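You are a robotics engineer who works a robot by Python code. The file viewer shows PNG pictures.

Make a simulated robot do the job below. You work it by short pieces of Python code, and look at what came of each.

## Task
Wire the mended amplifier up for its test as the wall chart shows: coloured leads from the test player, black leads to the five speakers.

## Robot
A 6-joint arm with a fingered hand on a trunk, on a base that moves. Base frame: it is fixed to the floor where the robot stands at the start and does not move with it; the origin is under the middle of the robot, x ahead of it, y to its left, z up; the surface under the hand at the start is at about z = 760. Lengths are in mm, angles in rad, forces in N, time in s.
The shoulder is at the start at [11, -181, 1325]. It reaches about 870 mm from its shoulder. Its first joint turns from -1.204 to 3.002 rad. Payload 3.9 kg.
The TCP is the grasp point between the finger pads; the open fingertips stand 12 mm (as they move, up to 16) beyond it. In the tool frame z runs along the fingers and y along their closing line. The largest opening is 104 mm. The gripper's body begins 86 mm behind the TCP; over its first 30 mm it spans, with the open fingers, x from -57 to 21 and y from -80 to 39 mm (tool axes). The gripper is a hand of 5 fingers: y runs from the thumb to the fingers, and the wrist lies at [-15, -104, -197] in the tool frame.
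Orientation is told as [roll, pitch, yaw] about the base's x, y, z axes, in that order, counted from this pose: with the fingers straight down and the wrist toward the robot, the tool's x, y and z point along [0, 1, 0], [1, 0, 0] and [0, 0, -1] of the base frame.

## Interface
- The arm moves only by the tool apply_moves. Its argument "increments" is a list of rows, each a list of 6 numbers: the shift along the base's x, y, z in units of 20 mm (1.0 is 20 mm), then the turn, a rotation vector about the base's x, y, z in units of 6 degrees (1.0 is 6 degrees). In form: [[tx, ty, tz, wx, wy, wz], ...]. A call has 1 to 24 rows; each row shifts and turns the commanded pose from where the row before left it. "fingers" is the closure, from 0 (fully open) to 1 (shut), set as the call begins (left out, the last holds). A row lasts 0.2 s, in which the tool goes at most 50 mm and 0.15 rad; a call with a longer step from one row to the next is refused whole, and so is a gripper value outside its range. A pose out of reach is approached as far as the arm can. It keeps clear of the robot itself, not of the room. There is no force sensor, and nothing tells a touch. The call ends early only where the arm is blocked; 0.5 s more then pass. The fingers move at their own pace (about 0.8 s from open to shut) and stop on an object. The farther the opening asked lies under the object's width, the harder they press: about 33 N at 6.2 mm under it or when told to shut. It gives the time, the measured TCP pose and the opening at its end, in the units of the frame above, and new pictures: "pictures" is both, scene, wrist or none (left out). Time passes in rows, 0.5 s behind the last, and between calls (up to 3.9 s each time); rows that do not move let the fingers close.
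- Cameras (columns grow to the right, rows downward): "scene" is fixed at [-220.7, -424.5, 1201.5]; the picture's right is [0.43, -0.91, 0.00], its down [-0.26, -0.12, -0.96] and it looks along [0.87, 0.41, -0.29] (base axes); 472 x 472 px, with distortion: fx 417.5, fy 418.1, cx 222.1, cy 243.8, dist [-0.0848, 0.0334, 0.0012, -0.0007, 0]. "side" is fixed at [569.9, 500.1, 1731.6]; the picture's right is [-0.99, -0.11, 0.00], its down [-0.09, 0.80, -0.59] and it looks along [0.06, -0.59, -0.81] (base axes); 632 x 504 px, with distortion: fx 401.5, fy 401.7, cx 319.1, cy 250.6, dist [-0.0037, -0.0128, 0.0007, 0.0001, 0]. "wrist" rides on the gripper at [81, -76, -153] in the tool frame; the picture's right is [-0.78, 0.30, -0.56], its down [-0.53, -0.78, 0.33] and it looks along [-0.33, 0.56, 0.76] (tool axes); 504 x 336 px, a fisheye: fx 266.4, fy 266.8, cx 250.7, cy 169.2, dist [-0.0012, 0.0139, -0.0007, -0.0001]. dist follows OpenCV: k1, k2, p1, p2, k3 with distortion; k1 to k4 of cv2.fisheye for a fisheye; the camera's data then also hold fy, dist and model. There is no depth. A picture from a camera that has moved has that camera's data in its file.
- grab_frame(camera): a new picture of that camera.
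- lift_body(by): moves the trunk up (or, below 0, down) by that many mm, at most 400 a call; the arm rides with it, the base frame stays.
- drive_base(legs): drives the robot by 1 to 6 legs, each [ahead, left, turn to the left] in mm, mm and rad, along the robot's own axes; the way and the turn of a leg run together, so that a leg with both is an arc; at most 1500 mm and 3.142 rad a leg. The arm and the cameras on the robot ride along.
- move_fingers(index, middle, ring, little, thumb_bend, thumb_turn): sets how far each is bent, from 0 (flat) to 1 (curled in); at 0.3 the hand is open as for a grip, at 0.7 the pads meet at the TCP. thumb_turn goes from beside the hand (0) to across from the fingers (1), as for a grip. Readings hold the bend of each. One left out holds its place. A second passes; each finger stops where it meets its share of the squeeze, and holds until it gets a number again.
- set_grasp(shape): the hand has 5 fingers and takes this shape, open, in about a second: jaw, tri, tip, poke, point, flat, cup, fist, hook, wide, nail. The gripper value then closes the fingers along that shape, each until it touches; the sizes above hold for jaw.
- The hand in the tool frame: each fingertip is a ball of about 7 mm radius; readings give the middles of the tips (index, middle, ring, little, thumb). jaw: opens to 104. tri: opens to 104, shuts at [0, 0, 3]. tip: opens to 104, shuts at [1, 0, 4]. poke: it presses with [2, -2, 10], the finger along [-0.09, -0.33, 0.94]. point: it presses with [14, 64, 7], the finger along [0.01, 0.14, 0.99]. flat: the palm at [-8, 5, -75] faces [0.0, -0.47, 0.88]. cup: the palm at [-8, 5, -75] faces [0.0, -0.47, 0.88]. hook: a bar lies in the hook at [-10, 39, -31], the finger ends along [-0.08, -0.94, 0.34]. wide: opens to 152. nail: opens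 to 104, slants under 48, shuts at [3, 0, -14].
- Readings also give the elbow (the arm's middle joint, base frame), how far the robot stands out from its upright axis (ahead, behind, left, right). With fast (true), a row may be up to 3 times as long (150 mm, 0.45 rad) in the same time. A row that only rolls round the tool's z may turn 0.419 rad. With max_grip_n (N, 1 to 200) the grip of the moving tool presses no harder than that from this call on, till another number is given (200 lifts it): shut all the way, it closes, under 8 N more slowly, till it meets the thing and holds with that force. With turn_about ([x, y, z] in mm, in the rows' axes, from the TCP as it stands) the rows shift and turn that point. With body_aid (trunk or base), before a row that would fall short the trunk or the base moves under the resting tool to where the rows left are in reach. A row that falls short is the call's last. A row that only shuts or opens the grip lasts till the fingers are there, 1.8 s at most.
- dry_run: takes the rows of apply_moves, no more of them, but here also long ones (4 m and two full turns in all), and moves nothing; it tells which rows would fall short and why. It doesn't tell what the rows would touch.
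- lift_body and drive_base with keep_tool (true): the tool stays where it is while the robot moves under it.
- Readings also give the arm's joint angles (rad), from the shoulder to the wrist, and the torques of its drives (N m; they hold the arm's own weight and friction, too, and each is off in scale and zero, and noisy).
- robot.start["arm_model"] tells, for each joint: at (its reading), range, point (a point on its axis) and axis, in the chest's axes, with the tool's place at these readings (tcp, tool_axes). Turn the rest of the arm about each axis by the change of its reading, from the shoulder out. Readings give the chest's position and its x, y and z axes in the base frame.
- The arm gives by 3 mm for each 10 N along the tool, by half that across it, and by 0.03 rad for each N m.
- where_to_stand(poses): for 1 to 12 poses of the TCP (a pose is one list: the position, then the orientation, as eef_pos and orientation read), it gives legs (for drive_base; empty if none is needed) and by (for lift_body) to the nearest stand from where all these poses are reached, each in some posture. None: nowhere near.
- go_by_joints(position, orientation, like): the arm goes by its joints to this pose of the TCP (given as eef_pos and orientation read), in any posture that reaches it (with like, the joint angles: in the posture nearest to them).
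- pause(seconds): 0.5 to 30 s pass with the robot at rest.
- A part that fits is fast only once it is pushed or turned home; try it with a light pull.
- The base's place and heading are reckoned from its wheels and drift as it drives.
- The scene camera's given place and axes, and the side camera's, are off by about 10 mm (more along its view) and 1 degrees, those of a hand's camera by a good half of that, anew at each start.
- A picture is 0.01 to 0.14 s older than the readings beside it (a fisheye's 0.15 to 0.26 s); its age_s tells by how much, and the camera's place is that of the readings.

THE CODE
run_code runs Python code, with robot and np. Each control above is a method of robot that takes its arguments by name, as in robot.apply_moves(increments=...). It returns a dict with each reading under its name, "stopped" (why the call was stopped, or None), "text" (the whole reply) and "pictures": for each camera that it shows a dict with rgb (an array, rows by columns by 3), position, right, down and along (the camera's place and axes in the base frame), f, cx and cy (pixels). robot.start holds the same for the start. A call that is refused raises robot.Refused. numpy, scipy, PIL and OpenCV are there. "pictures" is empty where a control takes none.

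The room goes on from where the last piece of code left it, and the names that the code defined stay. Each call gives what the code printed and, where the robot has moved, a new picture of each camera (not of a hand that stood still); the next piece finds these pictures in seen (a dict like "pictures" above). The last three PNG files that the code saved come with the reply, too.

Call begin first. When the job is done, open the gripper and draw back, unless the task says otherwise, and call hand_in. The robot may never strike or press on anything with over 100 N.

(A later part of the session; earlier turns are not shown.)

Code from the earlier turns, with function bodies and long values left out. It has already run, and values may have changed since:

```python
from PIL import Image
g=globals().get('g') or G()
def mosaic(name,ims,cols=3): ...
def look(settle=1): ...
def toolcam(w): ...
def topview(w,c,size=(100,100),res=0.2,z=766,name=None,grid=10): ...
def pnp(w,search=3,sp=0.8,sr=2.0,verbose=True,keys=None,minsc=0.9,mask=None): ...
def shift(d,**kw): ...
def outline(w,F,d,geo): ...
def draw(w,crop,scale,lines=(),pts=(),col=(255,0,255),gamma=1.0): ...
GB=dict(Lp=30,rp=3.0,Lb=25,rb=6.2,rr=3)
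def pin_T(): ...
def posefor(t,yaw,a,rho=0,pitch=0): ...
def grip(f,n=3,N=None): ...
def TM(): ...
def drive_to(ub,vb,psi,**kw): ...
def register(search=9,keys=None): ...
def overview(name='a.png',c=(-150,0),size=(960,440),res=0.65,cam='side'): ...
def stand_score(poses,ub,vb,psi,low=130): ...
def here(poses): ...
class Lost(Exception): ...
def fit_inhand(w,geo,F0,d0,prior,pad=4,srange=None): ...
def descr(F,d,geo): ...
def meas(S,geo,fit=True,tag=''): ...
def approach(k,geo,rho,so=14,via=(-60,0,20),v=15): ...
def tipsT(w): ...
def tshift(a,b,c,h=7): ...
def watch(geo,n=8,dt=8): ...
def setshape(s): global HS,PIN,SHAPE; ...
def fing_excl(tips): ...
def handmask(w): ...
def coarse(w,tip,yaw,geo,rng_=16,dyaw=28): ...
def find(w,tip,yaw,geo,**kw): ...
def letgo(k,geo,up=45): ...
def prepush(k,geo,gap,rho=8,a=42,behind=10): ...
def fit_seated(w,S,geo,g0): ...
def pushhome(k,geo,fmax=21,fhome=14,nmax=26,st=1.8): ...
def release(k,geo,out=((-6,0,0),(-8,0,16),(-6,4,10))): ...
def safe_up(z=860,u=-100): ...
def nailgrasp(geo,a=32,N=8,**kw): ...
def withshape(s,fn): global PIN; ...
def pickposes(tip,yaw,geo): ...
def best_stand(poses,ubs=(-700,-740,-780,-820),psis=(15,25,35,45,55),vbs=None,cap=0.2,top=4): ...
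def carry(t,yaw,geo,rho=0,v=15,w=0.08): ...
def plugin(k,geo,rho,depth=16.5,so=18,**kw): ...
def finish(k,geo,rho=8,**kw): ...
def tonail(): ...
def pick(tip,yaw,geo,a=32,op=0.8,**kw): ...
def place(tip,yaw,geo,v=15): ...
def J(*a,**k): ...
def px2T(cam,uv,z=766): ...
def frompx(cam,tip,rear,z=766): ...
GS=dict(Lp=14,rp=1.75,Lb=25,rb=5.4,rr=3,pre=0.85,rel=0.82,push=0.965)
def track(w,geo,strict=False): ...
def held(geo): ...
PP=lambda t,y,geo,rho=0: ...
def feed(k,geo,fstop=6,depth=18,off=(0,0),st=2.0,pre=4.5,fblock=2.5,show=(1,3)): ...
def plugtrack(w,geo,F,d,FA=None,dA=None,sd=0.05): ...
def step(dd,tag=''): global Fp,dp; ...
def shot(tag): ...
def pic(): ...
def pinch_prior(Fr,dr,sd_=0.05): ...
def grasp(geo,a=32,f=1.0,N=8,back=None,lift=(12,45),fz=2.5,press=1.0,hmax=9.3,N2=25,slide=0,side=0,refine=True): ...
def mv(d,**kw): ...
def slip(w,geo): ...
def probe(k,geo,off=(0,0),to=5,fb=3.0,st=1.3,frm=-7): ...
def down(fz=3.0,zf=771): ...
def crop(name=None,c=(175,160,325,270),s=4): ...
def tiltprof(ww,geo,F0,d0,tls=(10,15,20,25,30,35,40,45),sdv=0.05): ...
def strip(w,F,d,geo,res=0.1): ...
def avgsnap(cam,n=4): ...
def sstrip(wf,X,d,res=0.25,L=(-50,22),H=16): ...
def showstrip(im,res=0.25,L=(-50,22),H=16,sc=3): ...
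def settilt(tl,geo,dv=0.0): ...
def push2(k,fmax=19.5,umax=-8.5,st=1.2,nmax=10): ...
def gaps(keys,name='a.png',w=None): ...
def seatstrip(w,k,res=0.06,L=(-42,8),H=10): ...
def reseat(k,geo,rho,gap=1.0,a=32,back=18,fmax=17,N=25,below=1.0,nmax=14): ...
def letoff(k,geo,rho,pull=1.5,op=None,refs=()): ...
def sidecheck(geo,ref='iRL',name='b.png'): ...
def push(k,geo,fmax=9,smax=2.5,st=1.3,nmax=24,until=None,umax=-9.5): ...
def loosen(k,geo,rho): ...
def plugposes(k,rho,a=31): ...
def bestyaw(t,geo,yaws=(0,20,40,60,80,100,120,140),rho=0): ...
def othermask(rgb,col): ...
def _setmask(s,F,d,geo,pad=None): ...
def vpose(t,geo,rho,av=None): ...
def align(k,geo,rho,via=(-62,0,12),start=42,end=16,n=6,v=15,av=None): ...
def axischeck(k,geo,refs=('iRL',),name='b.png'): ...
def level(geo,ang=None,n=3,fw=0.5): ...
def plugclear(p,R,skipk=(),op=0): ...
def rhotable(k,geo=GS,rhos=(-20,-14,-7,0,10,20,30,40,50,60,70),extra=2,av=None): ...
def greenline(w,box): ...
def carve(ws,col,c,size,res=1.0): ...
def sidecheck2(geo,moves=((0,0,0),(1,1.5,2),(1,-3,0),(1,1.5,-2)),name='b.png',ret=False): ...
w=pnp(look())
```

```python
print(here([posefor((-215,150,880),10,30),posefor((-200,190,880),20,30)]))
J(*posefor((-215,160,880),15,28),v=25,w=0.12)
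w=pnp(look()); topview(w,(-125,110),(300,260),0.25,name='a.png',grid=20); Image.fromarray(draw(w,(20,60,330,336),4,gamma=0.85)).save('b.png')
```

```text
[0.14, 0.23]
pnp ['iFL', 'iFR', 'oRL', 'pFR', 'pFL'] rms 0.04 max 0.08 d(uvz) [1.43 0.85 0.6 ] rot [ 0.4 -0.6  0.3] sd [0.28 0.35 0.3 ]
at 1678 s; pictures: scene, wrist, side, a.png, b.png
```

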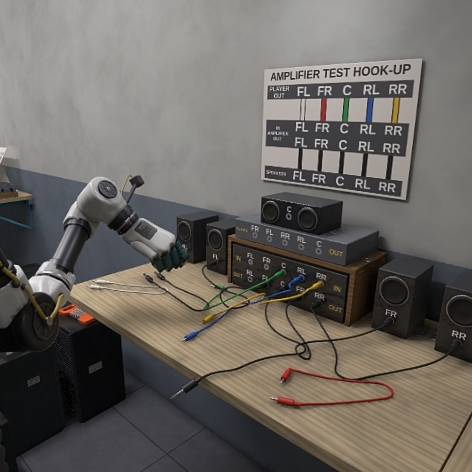

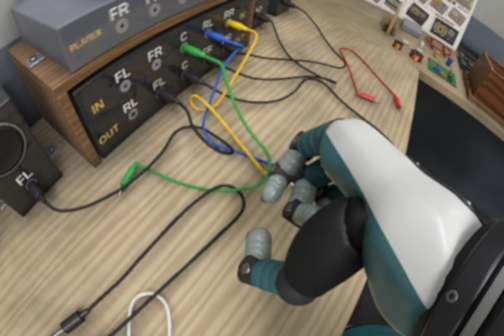

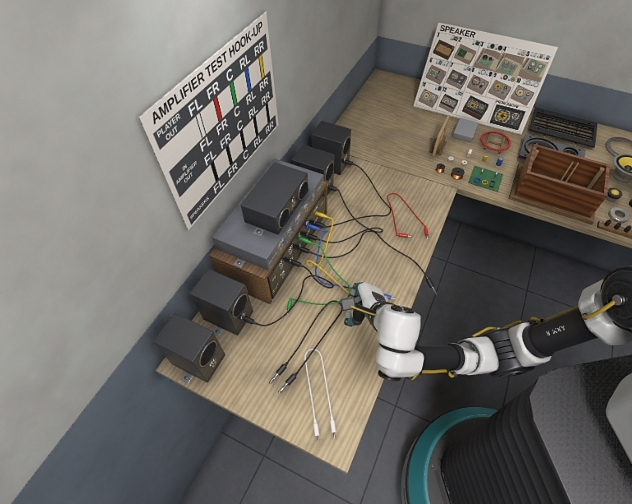

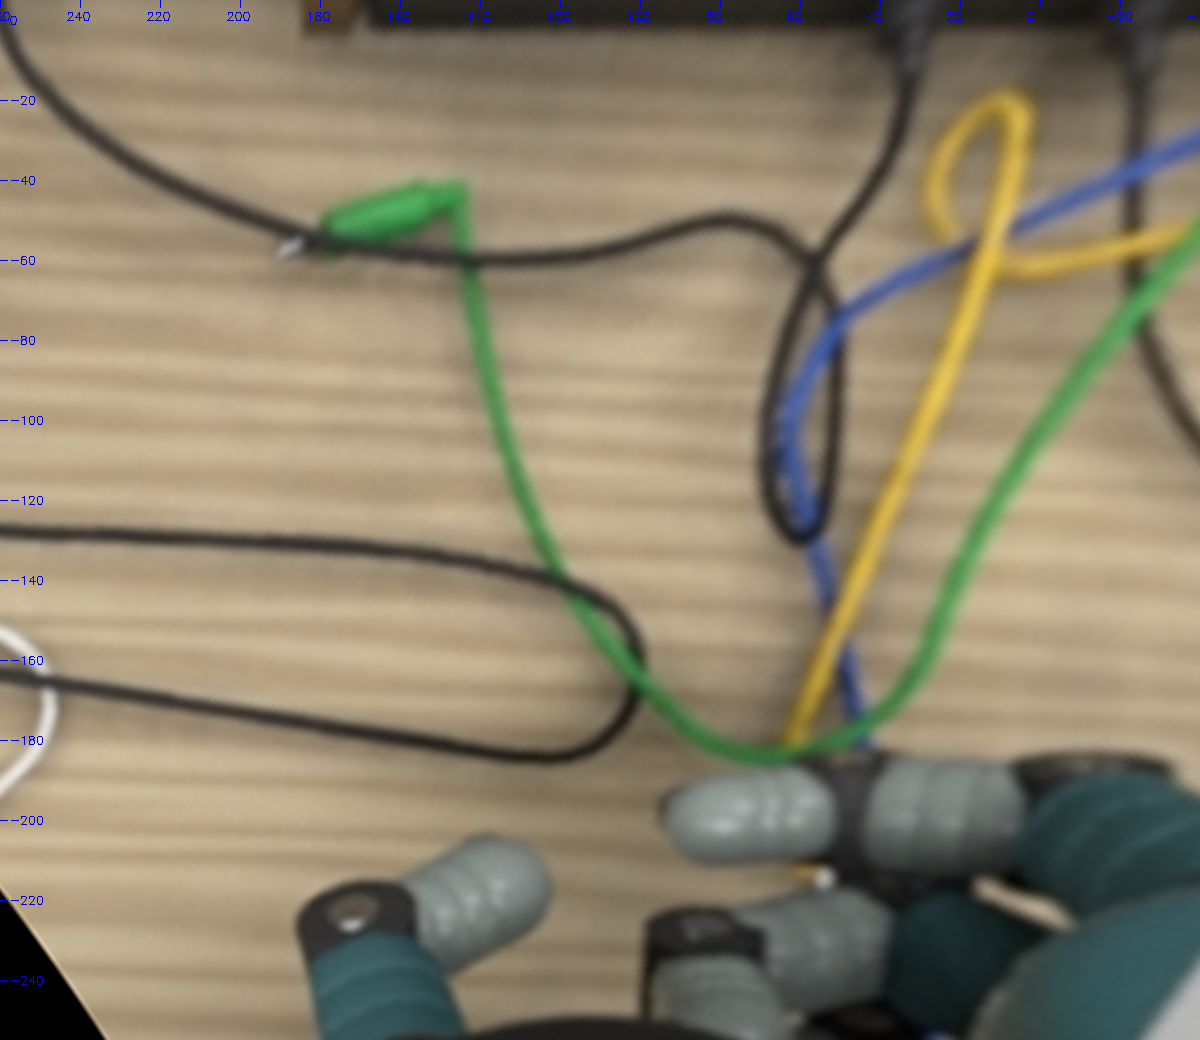

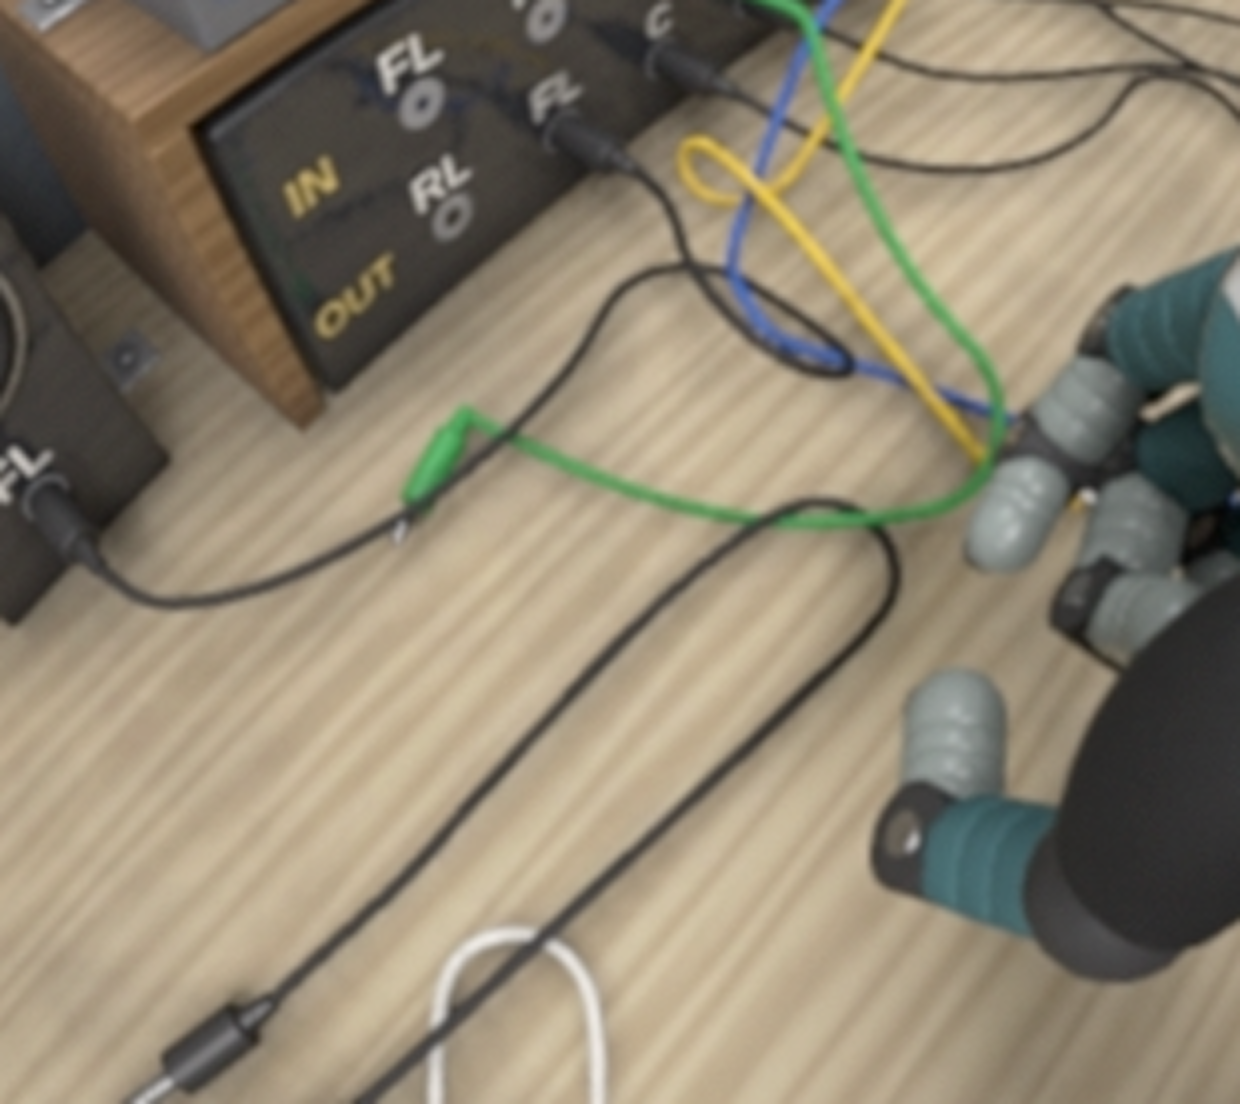

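```python
groups={'E2':pickposes((-137,383),77,GB),'E1':pickposes((-105,373),77,GB),'oRL':plugposes('oRL',0),'sRL':plugposes('sRL',25)}
for st_ in [(-740,410,32),(-730,400,32),(-740,390,35)]:
    print(st_,' '.join('%5.2f'%max(stand_score(ps,*st_),-0.99) for ps in groups.values()))
J(*posefor((-190,170,890),55,32),v=25,w=0.12)
drive_to(-740,405,32); look(3); print(pin_T()); w2=register()
```

```text
(-740, 410, 32)  0.38  0.47  0.35  0.22
(-730, 400, 32)  0.35  0.44  0.38  0.25
(-740, 390, 35)  0.36  0.46  0.38  0.24
STOPPED: stopped in leg 1: the robot was blocked (the scanner: something stands in the base's way); the commanded pose is now the measured one
base [-752.4  382.3   35.5]
[-133.03  314.96  891.31]
pnp ['iFL', 'iFR', 'pFR', 'pFL', 'pRR', 'pRL', 'sC', 'sRL'] rms 0.09 max 0.24 d(uvz) [ 2.83  2.03 -0.25] rot [ 0.4  0.9 -3.8] sd [0.19 0.21 0.36]
pnp ['iFL', 'iFR', 'pFR', 'pFL', 'pRR', 'pRL', 'sC', 'sRL'] rms 0.09 max 0.22 d(uvz) [ 0.   -0.01 -0.31] rot [0.3 0.8 0. ] sd [0.18 0.2  0.33]
frame -19.486791035488604 [ 705.49 -172.35    0.13] base [-749.3  386.7   35.2]
at 1687 s; pictures: scene, wrist, side
```

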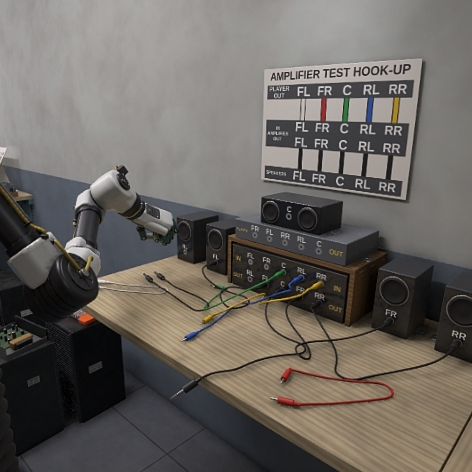

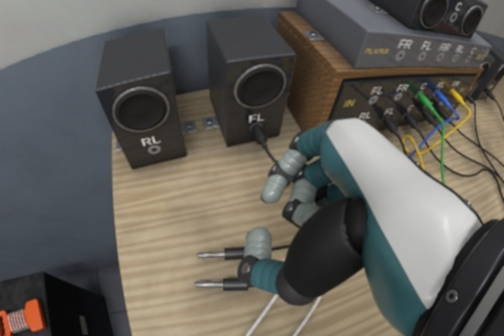

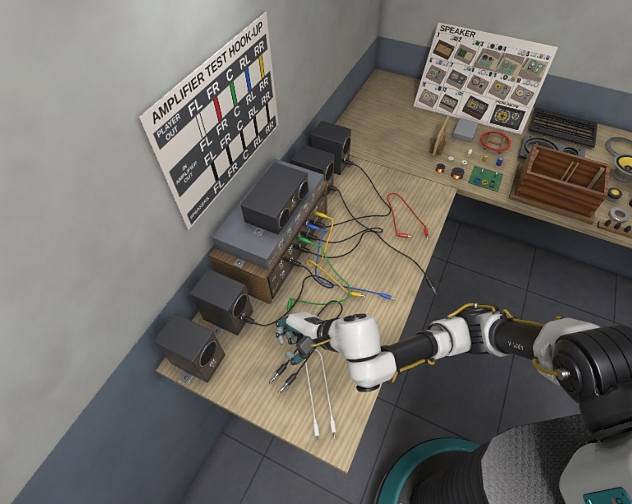

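```python
src='''
def take(tip,yaw,geo,col,a=32,op=None,back=None,press=None,up=35,**kw):
    g.col=col; op=op or (0.79 if geo is GB else 0.81); back=back or (14 if geo is GB else 15.5); press=press or (2.0 if geo is GB else 3.0)
    if not pick(tip,yaw,geo,a=a,op=op,back=back,press=press,N2=8,lift=(10,),**kw): return False
    o=g.r['opening']; grip(1.0,4,15); shift((0,0,up),n=4); w=look(0); track(w,geo); print('opening',o,g.r['opening'],descr(g.F,g.d,geo))
    mosaic('a.png',g.gims+[draw(w,(195,175,315,259),4,outline(toolcam(w),g.F,g.d,geo))]); return True
'''
open('lib34.py','a').write(src); exec(src)
print(here(pickposes((-137,383),77,GB)+plugposes('sRL',25)+plugposes('oRL',0)))
ok=take((-137,383),77,GB,'black',a=30)
```

```text
[0.38, 0.47, 0.35, np.float64(0.2), 0.37, np.float64(0.36)]
coarse 0.57 plug tip [-135.5  382.3] yaw 73.6 moved [-0.4  0.3] 0.6
plug tip [-134.6  383.6] yaw 74.1 moved [1.  1.3] 0.4
tilt 30 tips above table 16.2 rings 4 [-2.4 -0.3  7.3]
tilt 30 tips above table 16.3 rings 4 [-1.3 -2.7  7.8]
tilt 27 tips above table 17.4 rings 4 [ 0.6 -0.2  6.5]
tilt 24 tips above table 15.3 rings 4 [-3.  -0.4  6.9]
at 1707 s; pictures: scene, wrist, side, a.png
```

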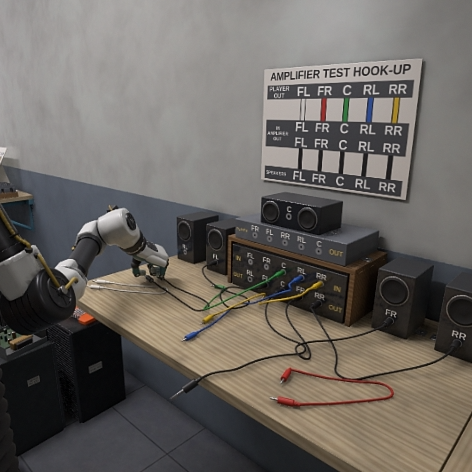

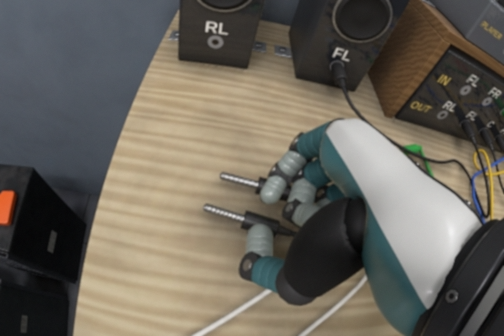

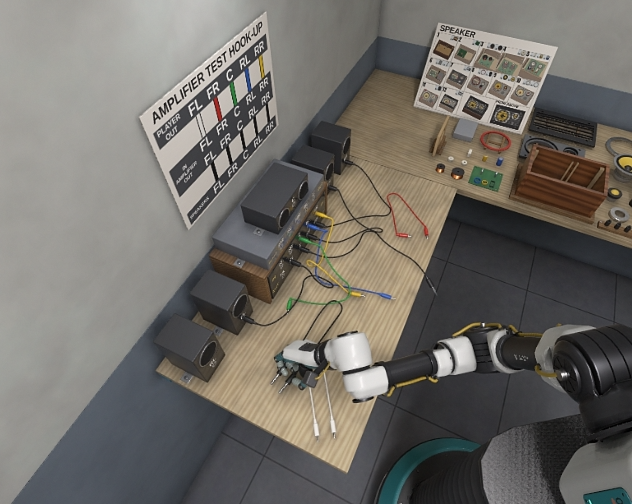

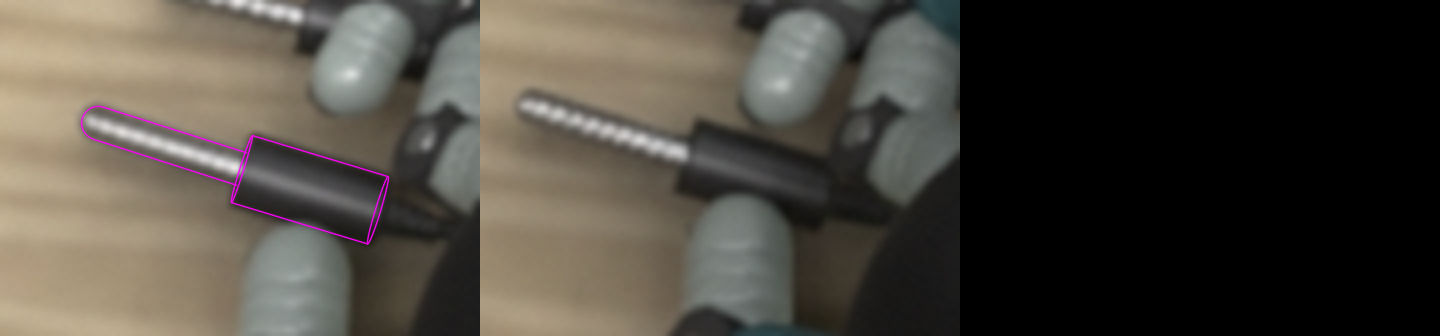

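```python
import inspect
import os
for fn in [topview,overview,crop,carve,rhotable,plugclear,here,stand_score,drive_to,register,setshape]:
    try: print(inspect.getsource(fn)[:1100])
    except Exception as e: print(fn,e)
w=look(1)
overview('a.png')
from PIL import Image
Image.fromarray(w['rgb']).resize((1008,672),Image.LANCZOS).save('b.png')
```

```text
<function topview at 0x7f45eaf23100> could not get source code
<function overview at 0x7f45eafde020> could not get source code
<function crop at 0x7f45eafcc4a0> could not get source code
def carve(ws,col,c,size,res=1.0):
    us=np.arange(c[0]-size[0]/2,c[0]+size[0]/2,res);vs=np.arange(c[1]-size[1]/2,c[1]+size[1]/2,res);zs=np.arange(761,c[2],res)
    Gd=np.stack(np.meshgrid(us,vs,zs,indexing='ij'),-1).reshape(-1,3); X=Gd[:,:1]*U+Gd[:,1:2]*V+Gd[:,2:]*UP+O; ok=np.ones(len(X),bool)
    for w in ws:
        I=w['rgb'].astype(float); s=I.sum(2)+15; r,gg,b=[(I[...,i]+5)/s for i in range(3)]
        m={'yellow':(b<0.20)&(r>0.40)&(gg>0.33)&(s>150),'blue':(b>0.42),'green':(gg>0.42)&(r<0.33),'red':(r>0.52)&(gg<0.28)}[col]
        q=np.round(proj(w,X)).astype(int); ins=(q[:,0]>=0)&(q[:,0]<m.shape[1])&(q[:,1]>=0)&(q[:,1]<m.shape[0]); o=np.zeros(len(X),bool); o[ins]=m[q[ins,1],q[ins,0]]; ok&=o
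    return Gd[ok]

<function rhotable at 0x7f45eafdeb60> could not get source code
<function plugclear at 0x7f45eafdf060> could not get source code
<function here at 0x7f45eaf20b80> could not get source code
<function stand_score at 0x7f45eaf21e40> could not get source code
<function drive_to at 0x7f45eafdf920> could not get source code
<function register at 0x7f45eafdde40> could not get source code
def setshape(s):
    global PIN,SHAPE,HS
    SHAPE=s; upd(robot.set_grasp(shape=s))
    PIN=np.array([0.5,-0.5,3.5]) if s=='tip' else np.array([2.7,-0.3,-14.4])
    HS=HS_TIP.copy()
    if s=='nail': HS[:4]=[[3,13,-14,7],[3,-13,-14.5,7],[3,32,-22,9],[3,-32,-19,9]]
at 1708 s; pictures: scene, wrist, side, a.png, b.png
```

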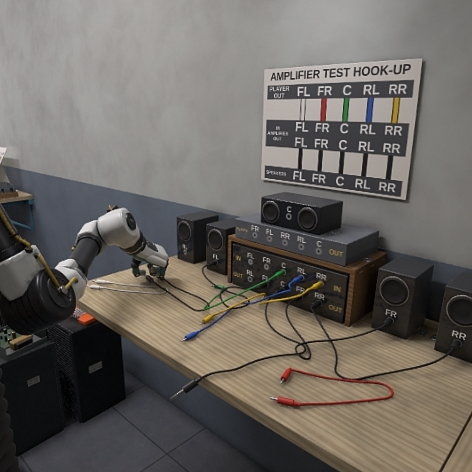

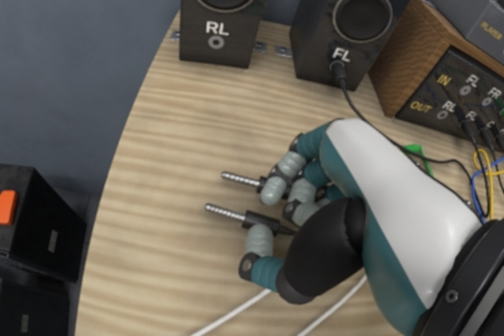

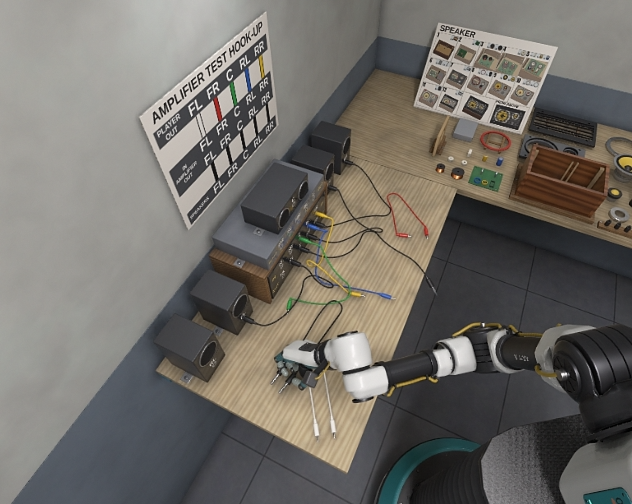

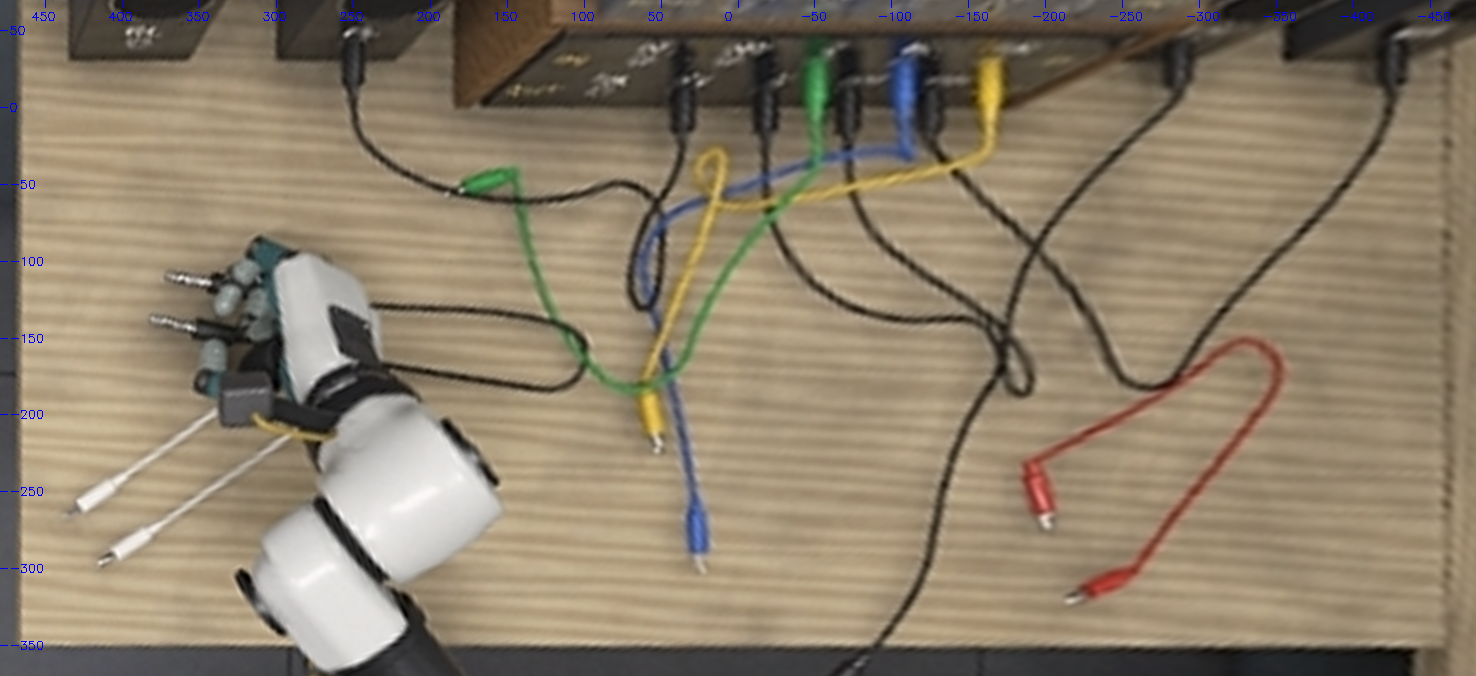

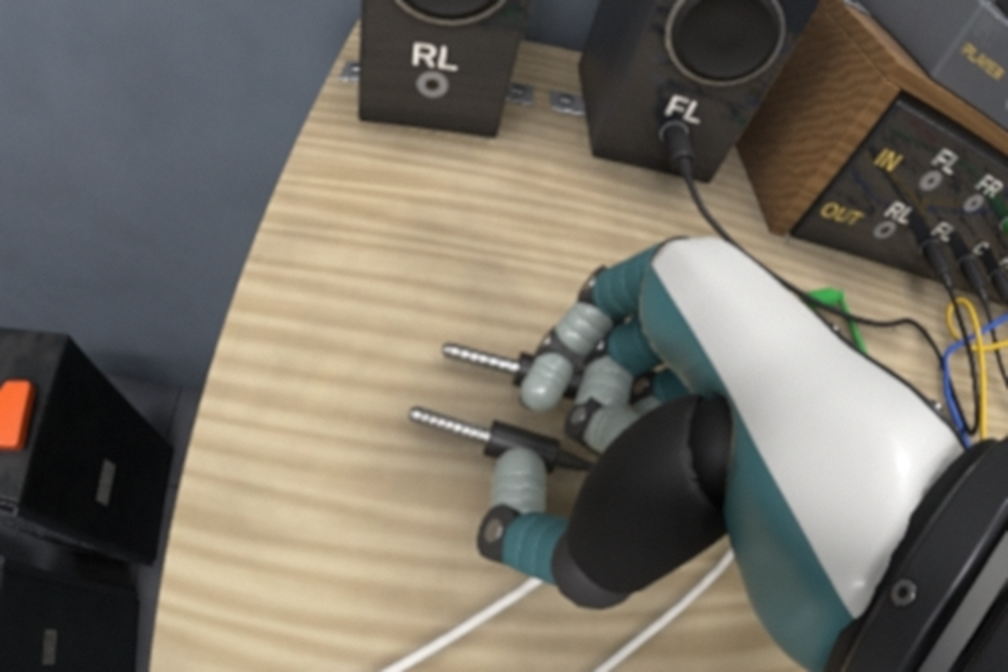

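```python
import ast,re
def src(name):
    fs=['lib.py']+['lib%d.py'%i for i in range(2,60)]
    out=None
    for f in fs:
        if not os.path.exists(f): continue
        t=open(f).read()
        for n in ast.parse(t).body:
            if isinstance(n,ast.FunctionDef) and n.name==name: out=(f,ast.get_source_segment(t,n))
    return '# '+out[0]+'\n'+out[1] if out else '?'+name
for n in ['take','pick','grasp','find','hoverposes','posefor','down','shift','mv','look','grip','J','goto']: print(src(n))
```

```text
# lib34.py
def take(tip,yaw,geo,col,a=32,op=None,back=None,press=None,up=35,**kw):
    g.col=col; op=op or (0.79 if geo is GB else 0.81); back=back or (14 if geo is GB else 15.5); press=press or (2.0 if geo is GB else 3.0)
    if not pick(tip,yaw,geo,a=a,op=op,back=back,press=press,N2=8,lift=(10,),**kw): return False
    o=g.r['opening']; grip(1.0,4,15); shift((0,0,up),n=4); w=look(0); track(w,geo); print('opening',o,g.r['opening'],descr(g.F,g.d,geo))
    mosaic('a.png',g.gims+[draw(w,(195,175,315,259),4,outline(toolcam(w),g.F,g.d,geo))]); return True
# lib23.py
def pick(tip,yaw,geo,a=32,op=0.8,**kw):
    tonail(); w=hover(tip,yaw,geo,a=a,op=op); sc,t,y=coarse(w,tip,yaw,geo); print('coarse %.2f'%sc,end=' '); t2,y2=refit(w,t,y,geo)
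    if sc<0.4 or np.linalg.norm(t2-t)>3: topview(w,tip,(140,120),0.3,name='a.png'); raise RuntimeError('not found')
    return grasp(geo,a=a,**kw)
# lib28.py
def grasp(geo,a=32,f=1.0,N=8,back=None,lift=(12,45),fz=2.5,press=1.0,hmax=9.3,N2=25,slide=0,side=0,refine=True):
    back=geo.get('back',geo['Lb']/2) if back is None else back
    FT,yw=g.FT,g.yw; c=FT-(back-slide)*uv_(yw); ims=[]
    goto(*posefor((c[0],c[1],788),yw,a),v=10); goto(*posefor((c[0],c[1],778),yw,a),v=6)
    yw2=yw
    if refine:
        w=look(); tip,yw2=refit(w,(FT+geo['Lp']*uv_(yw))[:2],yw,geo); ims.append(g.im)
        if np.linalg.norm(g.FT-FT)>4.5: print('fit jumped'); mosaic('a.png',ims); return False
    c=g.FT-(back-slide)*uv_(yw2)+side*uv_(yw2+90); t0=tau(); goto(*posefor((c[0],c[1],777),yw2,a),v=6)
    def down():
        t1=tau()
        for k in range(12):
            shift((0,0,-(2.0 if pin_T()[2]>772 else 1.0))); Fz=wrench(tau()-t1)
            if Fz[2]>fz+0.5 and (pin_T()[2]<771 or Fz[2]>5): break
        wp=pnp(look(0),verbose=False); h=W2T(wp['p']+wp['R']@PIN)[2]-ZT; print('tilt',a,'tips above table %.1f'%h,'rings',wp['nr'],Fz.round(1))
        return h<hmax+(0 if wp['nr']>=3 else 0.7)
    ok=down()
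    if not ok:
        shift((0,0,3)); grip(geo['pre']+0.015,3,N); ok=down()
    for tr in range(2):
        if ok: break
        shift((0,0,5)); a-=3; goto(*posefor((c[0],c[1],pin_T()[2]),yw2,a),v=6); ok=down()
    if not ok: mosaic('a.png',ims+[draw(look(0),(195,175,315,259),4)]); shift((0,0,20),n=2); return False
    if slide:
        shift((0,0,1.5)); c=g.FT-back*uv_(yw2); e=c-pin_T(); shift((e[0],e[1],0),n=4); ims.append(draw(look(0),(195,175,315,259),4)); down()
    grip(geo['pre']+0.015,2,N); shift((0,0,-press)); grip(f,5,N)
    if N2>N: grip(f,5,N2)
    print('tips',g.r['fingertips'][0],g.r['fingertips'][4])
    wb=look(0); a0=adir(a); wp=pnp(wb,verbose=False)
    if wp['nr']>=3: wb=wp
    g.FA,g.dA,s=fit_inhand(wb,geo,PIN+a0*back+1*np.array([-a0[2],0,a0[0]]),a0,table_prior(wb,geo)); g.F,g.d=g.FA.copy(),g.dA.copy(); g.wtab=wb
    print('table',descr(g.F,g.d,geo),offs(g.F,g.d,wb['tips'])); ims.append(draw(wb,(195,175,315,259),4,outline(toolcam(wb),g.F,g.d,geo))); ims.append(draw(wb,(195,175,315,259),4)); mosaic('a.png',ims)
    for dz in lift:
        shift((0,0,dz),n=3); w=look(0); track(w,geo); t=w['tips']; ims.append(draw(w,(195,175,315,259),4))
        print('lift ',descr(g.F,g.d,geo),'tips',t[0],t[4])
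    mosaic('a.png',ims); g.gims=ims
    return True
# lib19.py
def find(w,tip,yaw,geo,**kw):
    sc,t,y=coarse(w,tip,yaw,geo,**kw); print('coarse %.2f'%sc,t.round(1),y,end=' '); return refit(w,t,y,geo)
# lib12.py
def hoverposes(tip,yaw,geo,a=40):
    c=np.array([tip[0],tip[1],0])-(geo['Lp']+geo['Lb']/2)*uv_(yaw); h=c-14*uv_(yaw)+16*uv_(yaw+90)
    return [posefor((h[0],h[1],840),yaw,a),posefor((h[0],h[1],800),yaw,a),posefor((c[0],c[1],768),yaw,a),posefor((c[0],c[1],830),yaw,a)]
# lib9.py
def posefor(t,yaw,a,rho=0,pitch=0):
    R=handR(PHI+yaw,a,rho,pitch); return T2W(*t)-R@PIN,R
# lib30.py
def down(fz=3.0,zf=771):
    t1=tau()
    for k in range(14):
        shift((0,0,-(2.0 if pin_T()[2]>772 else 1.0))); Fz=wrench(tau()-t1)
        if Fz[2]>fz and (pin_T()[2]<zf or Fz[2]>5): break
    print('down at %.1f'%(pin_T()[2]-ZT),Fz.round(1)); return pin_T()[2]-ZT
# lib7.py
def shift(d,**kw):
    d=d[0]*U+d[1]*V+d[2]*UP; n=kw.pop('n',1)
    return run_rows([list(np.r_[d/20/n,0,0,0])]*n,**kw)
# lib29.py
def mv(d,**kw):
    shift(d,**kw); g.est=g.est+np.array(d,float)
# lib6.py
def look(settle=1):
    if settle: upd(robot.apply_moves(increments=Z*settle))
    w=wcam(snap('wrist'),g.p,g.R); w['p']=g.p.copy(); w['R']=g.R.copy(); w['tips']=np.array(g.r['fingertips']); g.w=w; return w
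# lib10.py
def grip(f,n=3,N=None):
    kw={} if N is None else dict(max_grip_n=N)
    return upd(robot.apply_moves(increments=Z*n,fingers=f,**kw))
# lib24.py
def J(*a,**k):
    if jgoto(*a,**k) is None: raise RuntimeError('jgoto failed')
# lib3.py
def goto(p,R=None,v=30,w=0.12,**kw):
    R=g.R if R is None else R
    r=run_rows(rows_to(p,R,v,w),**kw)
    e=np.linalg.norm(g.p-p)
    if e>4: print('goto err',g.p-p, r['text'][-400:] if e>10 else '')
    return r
at 1708 s; pictures: none, as the robot has not moved
```

```python
for n in ['carry','vpose','align','probe','push','push2','loosen','reseat','letoff']: print(src(n))
```

```text
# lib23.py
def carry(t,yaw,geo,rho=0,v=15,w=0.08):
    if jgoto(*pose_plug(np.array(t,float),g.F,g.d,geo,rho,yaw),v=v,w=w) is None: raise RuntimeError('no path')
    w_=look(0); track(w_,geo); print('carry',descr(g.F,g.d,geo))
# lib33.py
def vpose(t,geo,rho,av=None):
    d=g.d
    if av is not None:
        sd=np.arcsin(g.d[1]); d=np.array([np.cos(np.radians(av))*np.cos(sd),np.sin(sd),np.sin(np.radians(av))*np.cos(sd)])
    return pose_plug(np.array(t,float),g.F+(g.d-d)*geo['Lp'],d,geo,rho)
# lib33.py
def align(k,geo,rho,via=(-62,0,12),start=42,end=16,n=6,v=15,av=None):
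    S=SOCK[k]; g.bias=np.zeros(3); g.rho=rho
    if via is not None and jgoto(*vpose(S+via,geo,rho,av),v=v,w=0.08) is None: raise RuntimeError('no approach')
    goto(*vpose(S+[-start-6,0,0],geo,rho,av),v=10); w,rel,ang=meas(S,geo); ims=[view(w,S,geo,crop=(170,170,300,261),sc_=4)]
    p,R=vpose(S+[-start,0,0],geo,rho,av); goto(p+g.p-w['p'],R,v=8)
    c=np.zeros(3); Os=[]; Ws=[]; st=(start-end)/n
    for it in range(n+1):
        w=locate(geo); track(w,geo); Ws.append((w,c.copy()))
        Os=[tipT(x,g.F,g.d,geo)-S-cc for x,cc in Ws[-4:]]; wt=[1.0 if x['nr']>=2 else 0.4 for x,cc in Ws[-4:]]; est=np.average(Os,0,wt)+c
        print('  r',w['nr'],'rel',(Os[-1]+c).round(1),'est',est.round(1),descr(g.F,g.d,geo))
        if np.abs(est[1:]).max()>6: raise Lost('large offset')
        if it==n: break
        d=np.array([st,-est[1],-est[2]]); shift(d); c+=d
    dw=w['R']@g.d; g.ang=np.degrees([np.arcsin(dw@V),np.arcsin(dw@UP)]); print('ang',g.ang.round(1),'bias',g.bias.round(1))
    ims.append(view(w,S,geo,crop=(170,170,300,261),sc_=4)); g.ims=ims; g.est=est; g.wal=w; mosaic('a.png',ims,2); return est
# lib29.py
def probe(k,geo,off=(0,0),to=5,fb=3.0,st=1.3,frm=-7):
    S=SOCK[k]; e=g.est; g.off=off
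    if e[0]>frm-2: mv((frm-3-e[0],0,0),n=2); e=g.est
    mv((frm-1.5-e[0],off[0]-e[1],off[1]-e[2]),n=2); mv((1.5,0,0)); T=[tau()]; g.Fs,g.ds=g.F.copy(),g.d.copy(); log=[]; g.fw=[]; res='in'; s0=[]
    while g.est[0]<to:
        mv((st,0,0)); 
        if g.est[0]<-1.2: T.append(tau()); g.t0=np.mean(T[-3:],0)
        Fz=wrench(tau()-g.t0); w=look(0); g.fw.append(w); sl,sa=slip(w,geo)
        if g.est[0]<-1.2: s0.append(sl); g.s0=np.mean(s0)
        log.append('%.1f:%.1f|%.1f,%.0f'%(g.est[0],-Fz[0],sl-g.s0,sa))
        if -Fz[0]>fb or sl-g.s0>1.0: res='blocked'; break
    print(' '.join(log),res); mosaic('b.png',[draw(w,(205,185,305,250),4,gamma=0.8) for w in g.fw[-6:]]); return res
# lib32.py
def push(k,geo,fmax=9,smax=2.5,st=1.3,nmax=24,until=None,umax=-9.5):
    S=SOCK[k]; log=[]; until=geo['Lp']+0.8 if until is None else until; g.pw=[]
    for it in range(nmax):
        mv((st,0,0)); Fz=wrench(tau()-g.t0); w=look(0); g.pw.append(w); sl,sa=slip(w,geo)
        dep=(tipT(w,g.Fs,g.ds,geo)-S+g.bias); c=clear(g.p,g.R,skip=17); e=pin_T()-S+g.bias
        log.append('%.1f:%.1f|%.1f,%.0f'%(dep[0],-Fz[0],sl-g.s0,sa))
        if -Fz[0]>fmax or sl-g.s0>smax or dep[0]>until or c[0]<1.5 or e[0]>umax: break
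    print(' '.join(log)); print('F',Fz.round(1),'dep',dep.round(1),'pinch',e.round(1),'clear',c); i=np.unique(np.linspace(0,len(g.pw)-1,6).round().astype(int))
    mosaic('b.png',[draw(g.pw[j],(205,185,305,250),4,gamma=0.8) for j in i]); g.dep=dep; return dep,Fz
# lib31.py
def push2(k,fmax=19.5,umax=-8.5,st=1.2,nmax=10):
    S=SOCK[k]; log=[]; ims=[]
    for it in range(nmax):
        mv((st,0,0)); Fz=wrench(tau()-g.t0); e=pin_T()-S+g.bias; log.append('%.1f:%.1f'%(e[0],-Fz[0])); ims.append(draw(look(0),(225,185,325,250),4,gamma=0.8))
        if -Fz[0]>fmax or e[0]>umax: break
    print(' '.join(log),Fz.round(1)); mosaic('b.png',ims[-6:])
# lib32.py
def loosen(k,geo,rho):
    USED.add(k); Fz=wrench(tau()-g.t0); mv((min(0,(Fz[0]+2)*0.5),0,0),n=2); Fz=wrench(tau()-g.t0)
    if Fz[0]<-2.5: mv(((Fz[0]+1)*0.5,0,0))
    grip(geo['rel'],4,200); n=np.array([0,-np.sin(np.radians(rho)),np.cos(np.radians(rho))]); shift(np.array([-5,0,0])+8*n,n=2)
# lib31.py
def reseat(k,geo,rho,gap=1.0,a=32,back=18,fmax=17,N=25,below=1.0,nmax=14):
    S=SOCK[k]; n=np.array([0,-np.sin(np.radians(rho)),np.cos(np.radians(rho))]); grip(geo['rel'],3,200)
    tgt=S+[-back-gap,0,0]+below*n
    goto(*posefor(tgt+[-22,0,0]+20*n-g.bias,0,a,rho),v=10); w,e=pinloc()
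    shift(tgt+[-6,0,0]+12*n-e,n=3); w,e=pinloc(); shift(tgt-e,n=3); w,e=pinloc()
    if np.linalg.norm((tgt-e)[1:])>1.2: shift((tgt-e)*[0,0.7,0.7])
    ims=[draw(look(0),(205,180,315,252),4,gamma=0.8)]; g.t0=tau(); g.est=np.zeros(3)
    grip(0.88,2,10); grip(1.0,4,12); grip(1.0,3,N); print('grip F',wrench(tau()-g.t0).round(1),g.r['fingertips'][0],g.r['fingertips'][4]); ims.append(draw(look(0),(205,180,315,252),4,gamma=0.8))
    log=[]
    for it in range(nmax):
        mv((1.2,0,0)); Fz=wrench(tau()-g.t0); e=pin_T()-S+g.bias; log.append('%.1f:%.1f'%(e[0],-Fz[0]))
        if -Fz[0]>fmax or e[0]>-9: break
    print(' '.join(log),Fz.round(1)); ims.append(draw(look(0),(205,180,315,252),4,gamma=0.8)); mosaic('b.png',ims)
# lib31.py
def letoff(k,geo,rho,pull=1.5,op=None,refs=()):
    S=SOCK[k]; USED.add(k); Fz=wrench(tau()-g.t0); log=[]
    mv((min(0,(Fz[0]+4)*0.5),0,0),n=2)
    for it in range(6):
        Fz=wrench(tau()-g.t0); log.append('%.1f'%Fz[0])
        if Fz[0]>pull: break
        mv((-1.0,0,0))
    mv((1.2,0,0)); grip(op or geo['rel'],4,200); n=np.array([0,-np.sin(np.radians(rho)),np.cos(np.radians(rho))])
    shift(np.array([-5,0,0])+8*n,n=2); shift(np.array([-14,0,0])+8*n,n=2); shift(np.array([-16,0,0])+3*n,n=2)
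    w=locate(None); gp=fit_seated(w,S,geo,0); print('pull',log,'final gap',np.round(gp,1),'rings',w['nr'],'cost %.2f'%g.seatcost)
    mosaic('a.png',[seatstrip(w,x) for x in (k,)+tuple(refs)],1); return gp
at 1708 s; pictures: none, as the robot has not moved
```

```python
for n in ['topview','overview','crop','rhotable','plugclear','here','stand_score','drive_to','register','tiltprof','settilt','sidecheck2','upd']: print(src(n))
```

```text
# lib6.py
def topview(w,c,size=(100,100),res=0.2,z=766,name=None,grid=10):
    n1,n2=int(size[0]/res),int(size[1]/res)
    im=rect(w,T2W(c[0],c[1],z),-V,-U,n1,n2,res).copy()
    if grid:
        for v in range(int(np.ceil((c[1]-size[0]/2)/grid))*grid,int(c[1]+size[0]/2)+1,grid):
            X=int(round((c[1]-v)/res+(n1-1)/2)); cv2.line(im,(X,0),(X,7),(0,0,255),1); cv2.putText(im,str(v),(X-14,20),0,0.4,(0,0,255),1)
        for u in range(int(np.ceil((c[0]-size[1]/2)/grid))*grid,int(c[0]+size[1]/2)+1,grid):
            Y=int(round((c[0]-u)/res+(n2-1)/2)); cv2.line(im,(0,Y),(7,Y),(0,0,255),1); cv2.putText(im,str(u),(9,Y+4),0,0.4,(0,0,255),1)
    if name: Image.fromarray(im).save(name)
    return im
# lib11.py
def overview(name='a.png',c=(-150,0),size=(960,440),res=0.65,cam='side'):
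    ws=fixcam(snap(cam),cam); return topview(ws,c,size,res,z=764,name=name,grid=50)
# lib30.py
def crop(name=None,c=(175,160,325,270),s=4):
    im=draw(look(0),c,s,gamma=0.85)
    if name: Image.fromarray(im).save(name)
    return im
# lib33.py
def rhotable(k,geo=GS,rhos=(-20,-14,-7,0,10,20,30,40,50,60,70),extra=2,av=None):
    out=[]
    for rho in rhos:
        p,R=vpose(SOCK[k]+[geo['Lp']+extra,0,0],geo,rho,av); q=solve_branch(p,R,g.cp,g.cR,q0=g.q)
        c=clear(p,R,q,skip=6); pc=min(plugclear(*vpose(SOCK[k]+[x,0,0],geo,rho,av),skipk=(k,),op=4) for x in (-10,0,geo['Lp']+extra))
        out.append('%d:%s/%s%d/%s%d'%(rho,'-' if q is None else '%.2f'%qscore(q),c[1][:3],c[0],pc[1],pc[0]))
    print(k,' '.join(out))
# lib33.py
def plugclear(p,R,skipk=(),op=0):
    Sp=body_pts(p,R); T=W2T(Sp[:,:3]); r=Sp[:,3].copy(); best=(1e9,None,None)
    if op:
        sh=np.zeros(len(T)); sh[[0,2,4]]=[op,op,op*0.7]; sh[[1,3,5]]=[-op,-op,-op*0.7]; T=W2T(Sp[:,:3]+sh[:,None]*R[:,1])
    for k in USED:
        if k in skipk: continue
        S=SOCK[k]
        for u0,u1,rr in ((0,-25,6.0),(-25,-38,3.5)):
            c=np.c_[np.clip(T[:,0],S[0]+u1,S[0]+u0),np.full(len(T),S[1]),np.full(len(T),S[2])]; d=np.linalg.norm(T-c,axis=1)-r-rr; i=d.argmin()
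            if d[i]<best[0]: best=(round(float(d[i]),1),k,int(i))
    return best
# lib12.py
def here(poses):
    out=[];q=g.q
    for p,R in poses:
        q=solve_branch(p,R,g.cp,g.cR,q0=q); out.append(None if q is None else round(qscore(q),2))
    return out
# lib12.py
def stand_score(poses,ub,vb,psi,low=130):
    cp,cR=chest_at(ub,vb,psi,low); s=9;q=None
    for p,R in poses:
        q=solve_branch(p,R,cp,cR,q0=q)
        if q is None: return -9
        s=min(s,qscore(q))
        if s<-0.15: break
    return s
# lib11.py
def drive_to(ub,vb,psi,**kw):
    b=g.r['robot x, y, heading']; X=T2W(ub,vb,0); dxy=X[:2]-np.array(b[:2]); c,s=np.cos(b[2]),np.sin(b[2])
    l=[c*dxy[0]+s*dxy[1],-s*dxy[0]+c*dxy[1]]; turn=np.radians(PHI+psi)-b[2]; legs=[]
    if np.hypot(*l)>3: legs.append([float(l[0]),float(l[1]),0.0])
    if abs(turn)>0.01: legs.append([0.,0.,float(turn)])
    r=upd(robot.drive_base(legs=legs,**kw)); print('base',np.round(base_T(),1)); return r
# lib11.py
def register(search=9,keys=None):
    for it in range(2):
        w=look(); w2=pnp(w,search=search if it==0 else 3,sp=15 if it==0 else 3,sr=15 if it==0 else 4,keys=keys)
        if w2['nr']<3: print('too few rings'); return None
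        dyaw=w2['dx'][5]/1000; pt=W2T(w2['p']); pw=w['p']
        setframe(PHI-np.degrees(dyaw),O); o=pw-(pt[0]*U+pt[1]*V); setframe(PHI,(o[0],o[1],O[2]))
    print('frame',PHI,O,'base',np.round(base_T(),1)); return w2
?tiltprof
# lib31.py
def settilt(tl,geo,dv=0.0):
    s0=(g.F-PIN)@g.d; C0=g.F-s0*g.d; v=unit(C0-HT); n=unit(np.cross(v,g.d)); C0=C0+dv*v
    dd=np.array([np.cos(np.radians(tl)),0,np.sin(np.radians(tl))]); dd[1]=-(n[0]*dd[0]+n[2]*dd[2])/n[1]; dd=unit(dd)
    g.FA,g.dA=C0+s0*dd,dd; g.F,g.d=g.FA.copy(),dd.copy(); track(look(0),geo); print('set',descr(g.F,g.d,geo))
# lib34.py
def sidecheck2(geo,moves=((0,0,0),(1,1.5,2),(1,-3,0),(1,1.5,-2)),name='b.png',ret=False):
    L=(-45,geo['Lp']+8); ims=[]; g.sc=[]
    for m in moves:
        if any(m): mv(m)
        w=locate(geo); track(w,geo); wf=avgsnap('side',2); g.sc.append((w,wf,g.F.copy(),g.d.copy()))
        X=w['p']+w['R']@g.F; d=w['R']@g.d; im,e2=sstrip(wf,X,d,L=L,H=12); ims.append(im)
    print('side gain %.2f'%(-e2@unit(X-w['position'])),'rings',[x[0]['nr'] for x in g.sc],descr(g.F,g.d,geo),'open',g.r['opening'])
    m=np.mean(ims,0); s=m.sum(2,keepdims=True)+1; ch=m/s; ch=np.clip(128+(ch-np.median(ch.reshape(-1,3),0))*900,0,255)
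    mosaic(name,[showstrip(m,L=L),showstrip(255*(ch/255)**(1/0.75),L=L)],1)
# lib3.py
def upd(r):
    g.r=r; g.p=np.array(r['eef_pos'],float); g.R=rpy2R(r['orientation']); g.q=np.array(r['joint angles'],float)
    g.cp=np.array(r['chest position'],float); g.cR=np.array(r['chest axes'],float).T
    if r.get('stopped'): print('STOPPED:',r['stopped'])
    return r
at 1708 s; pictures: none, as the robot has not moved
```

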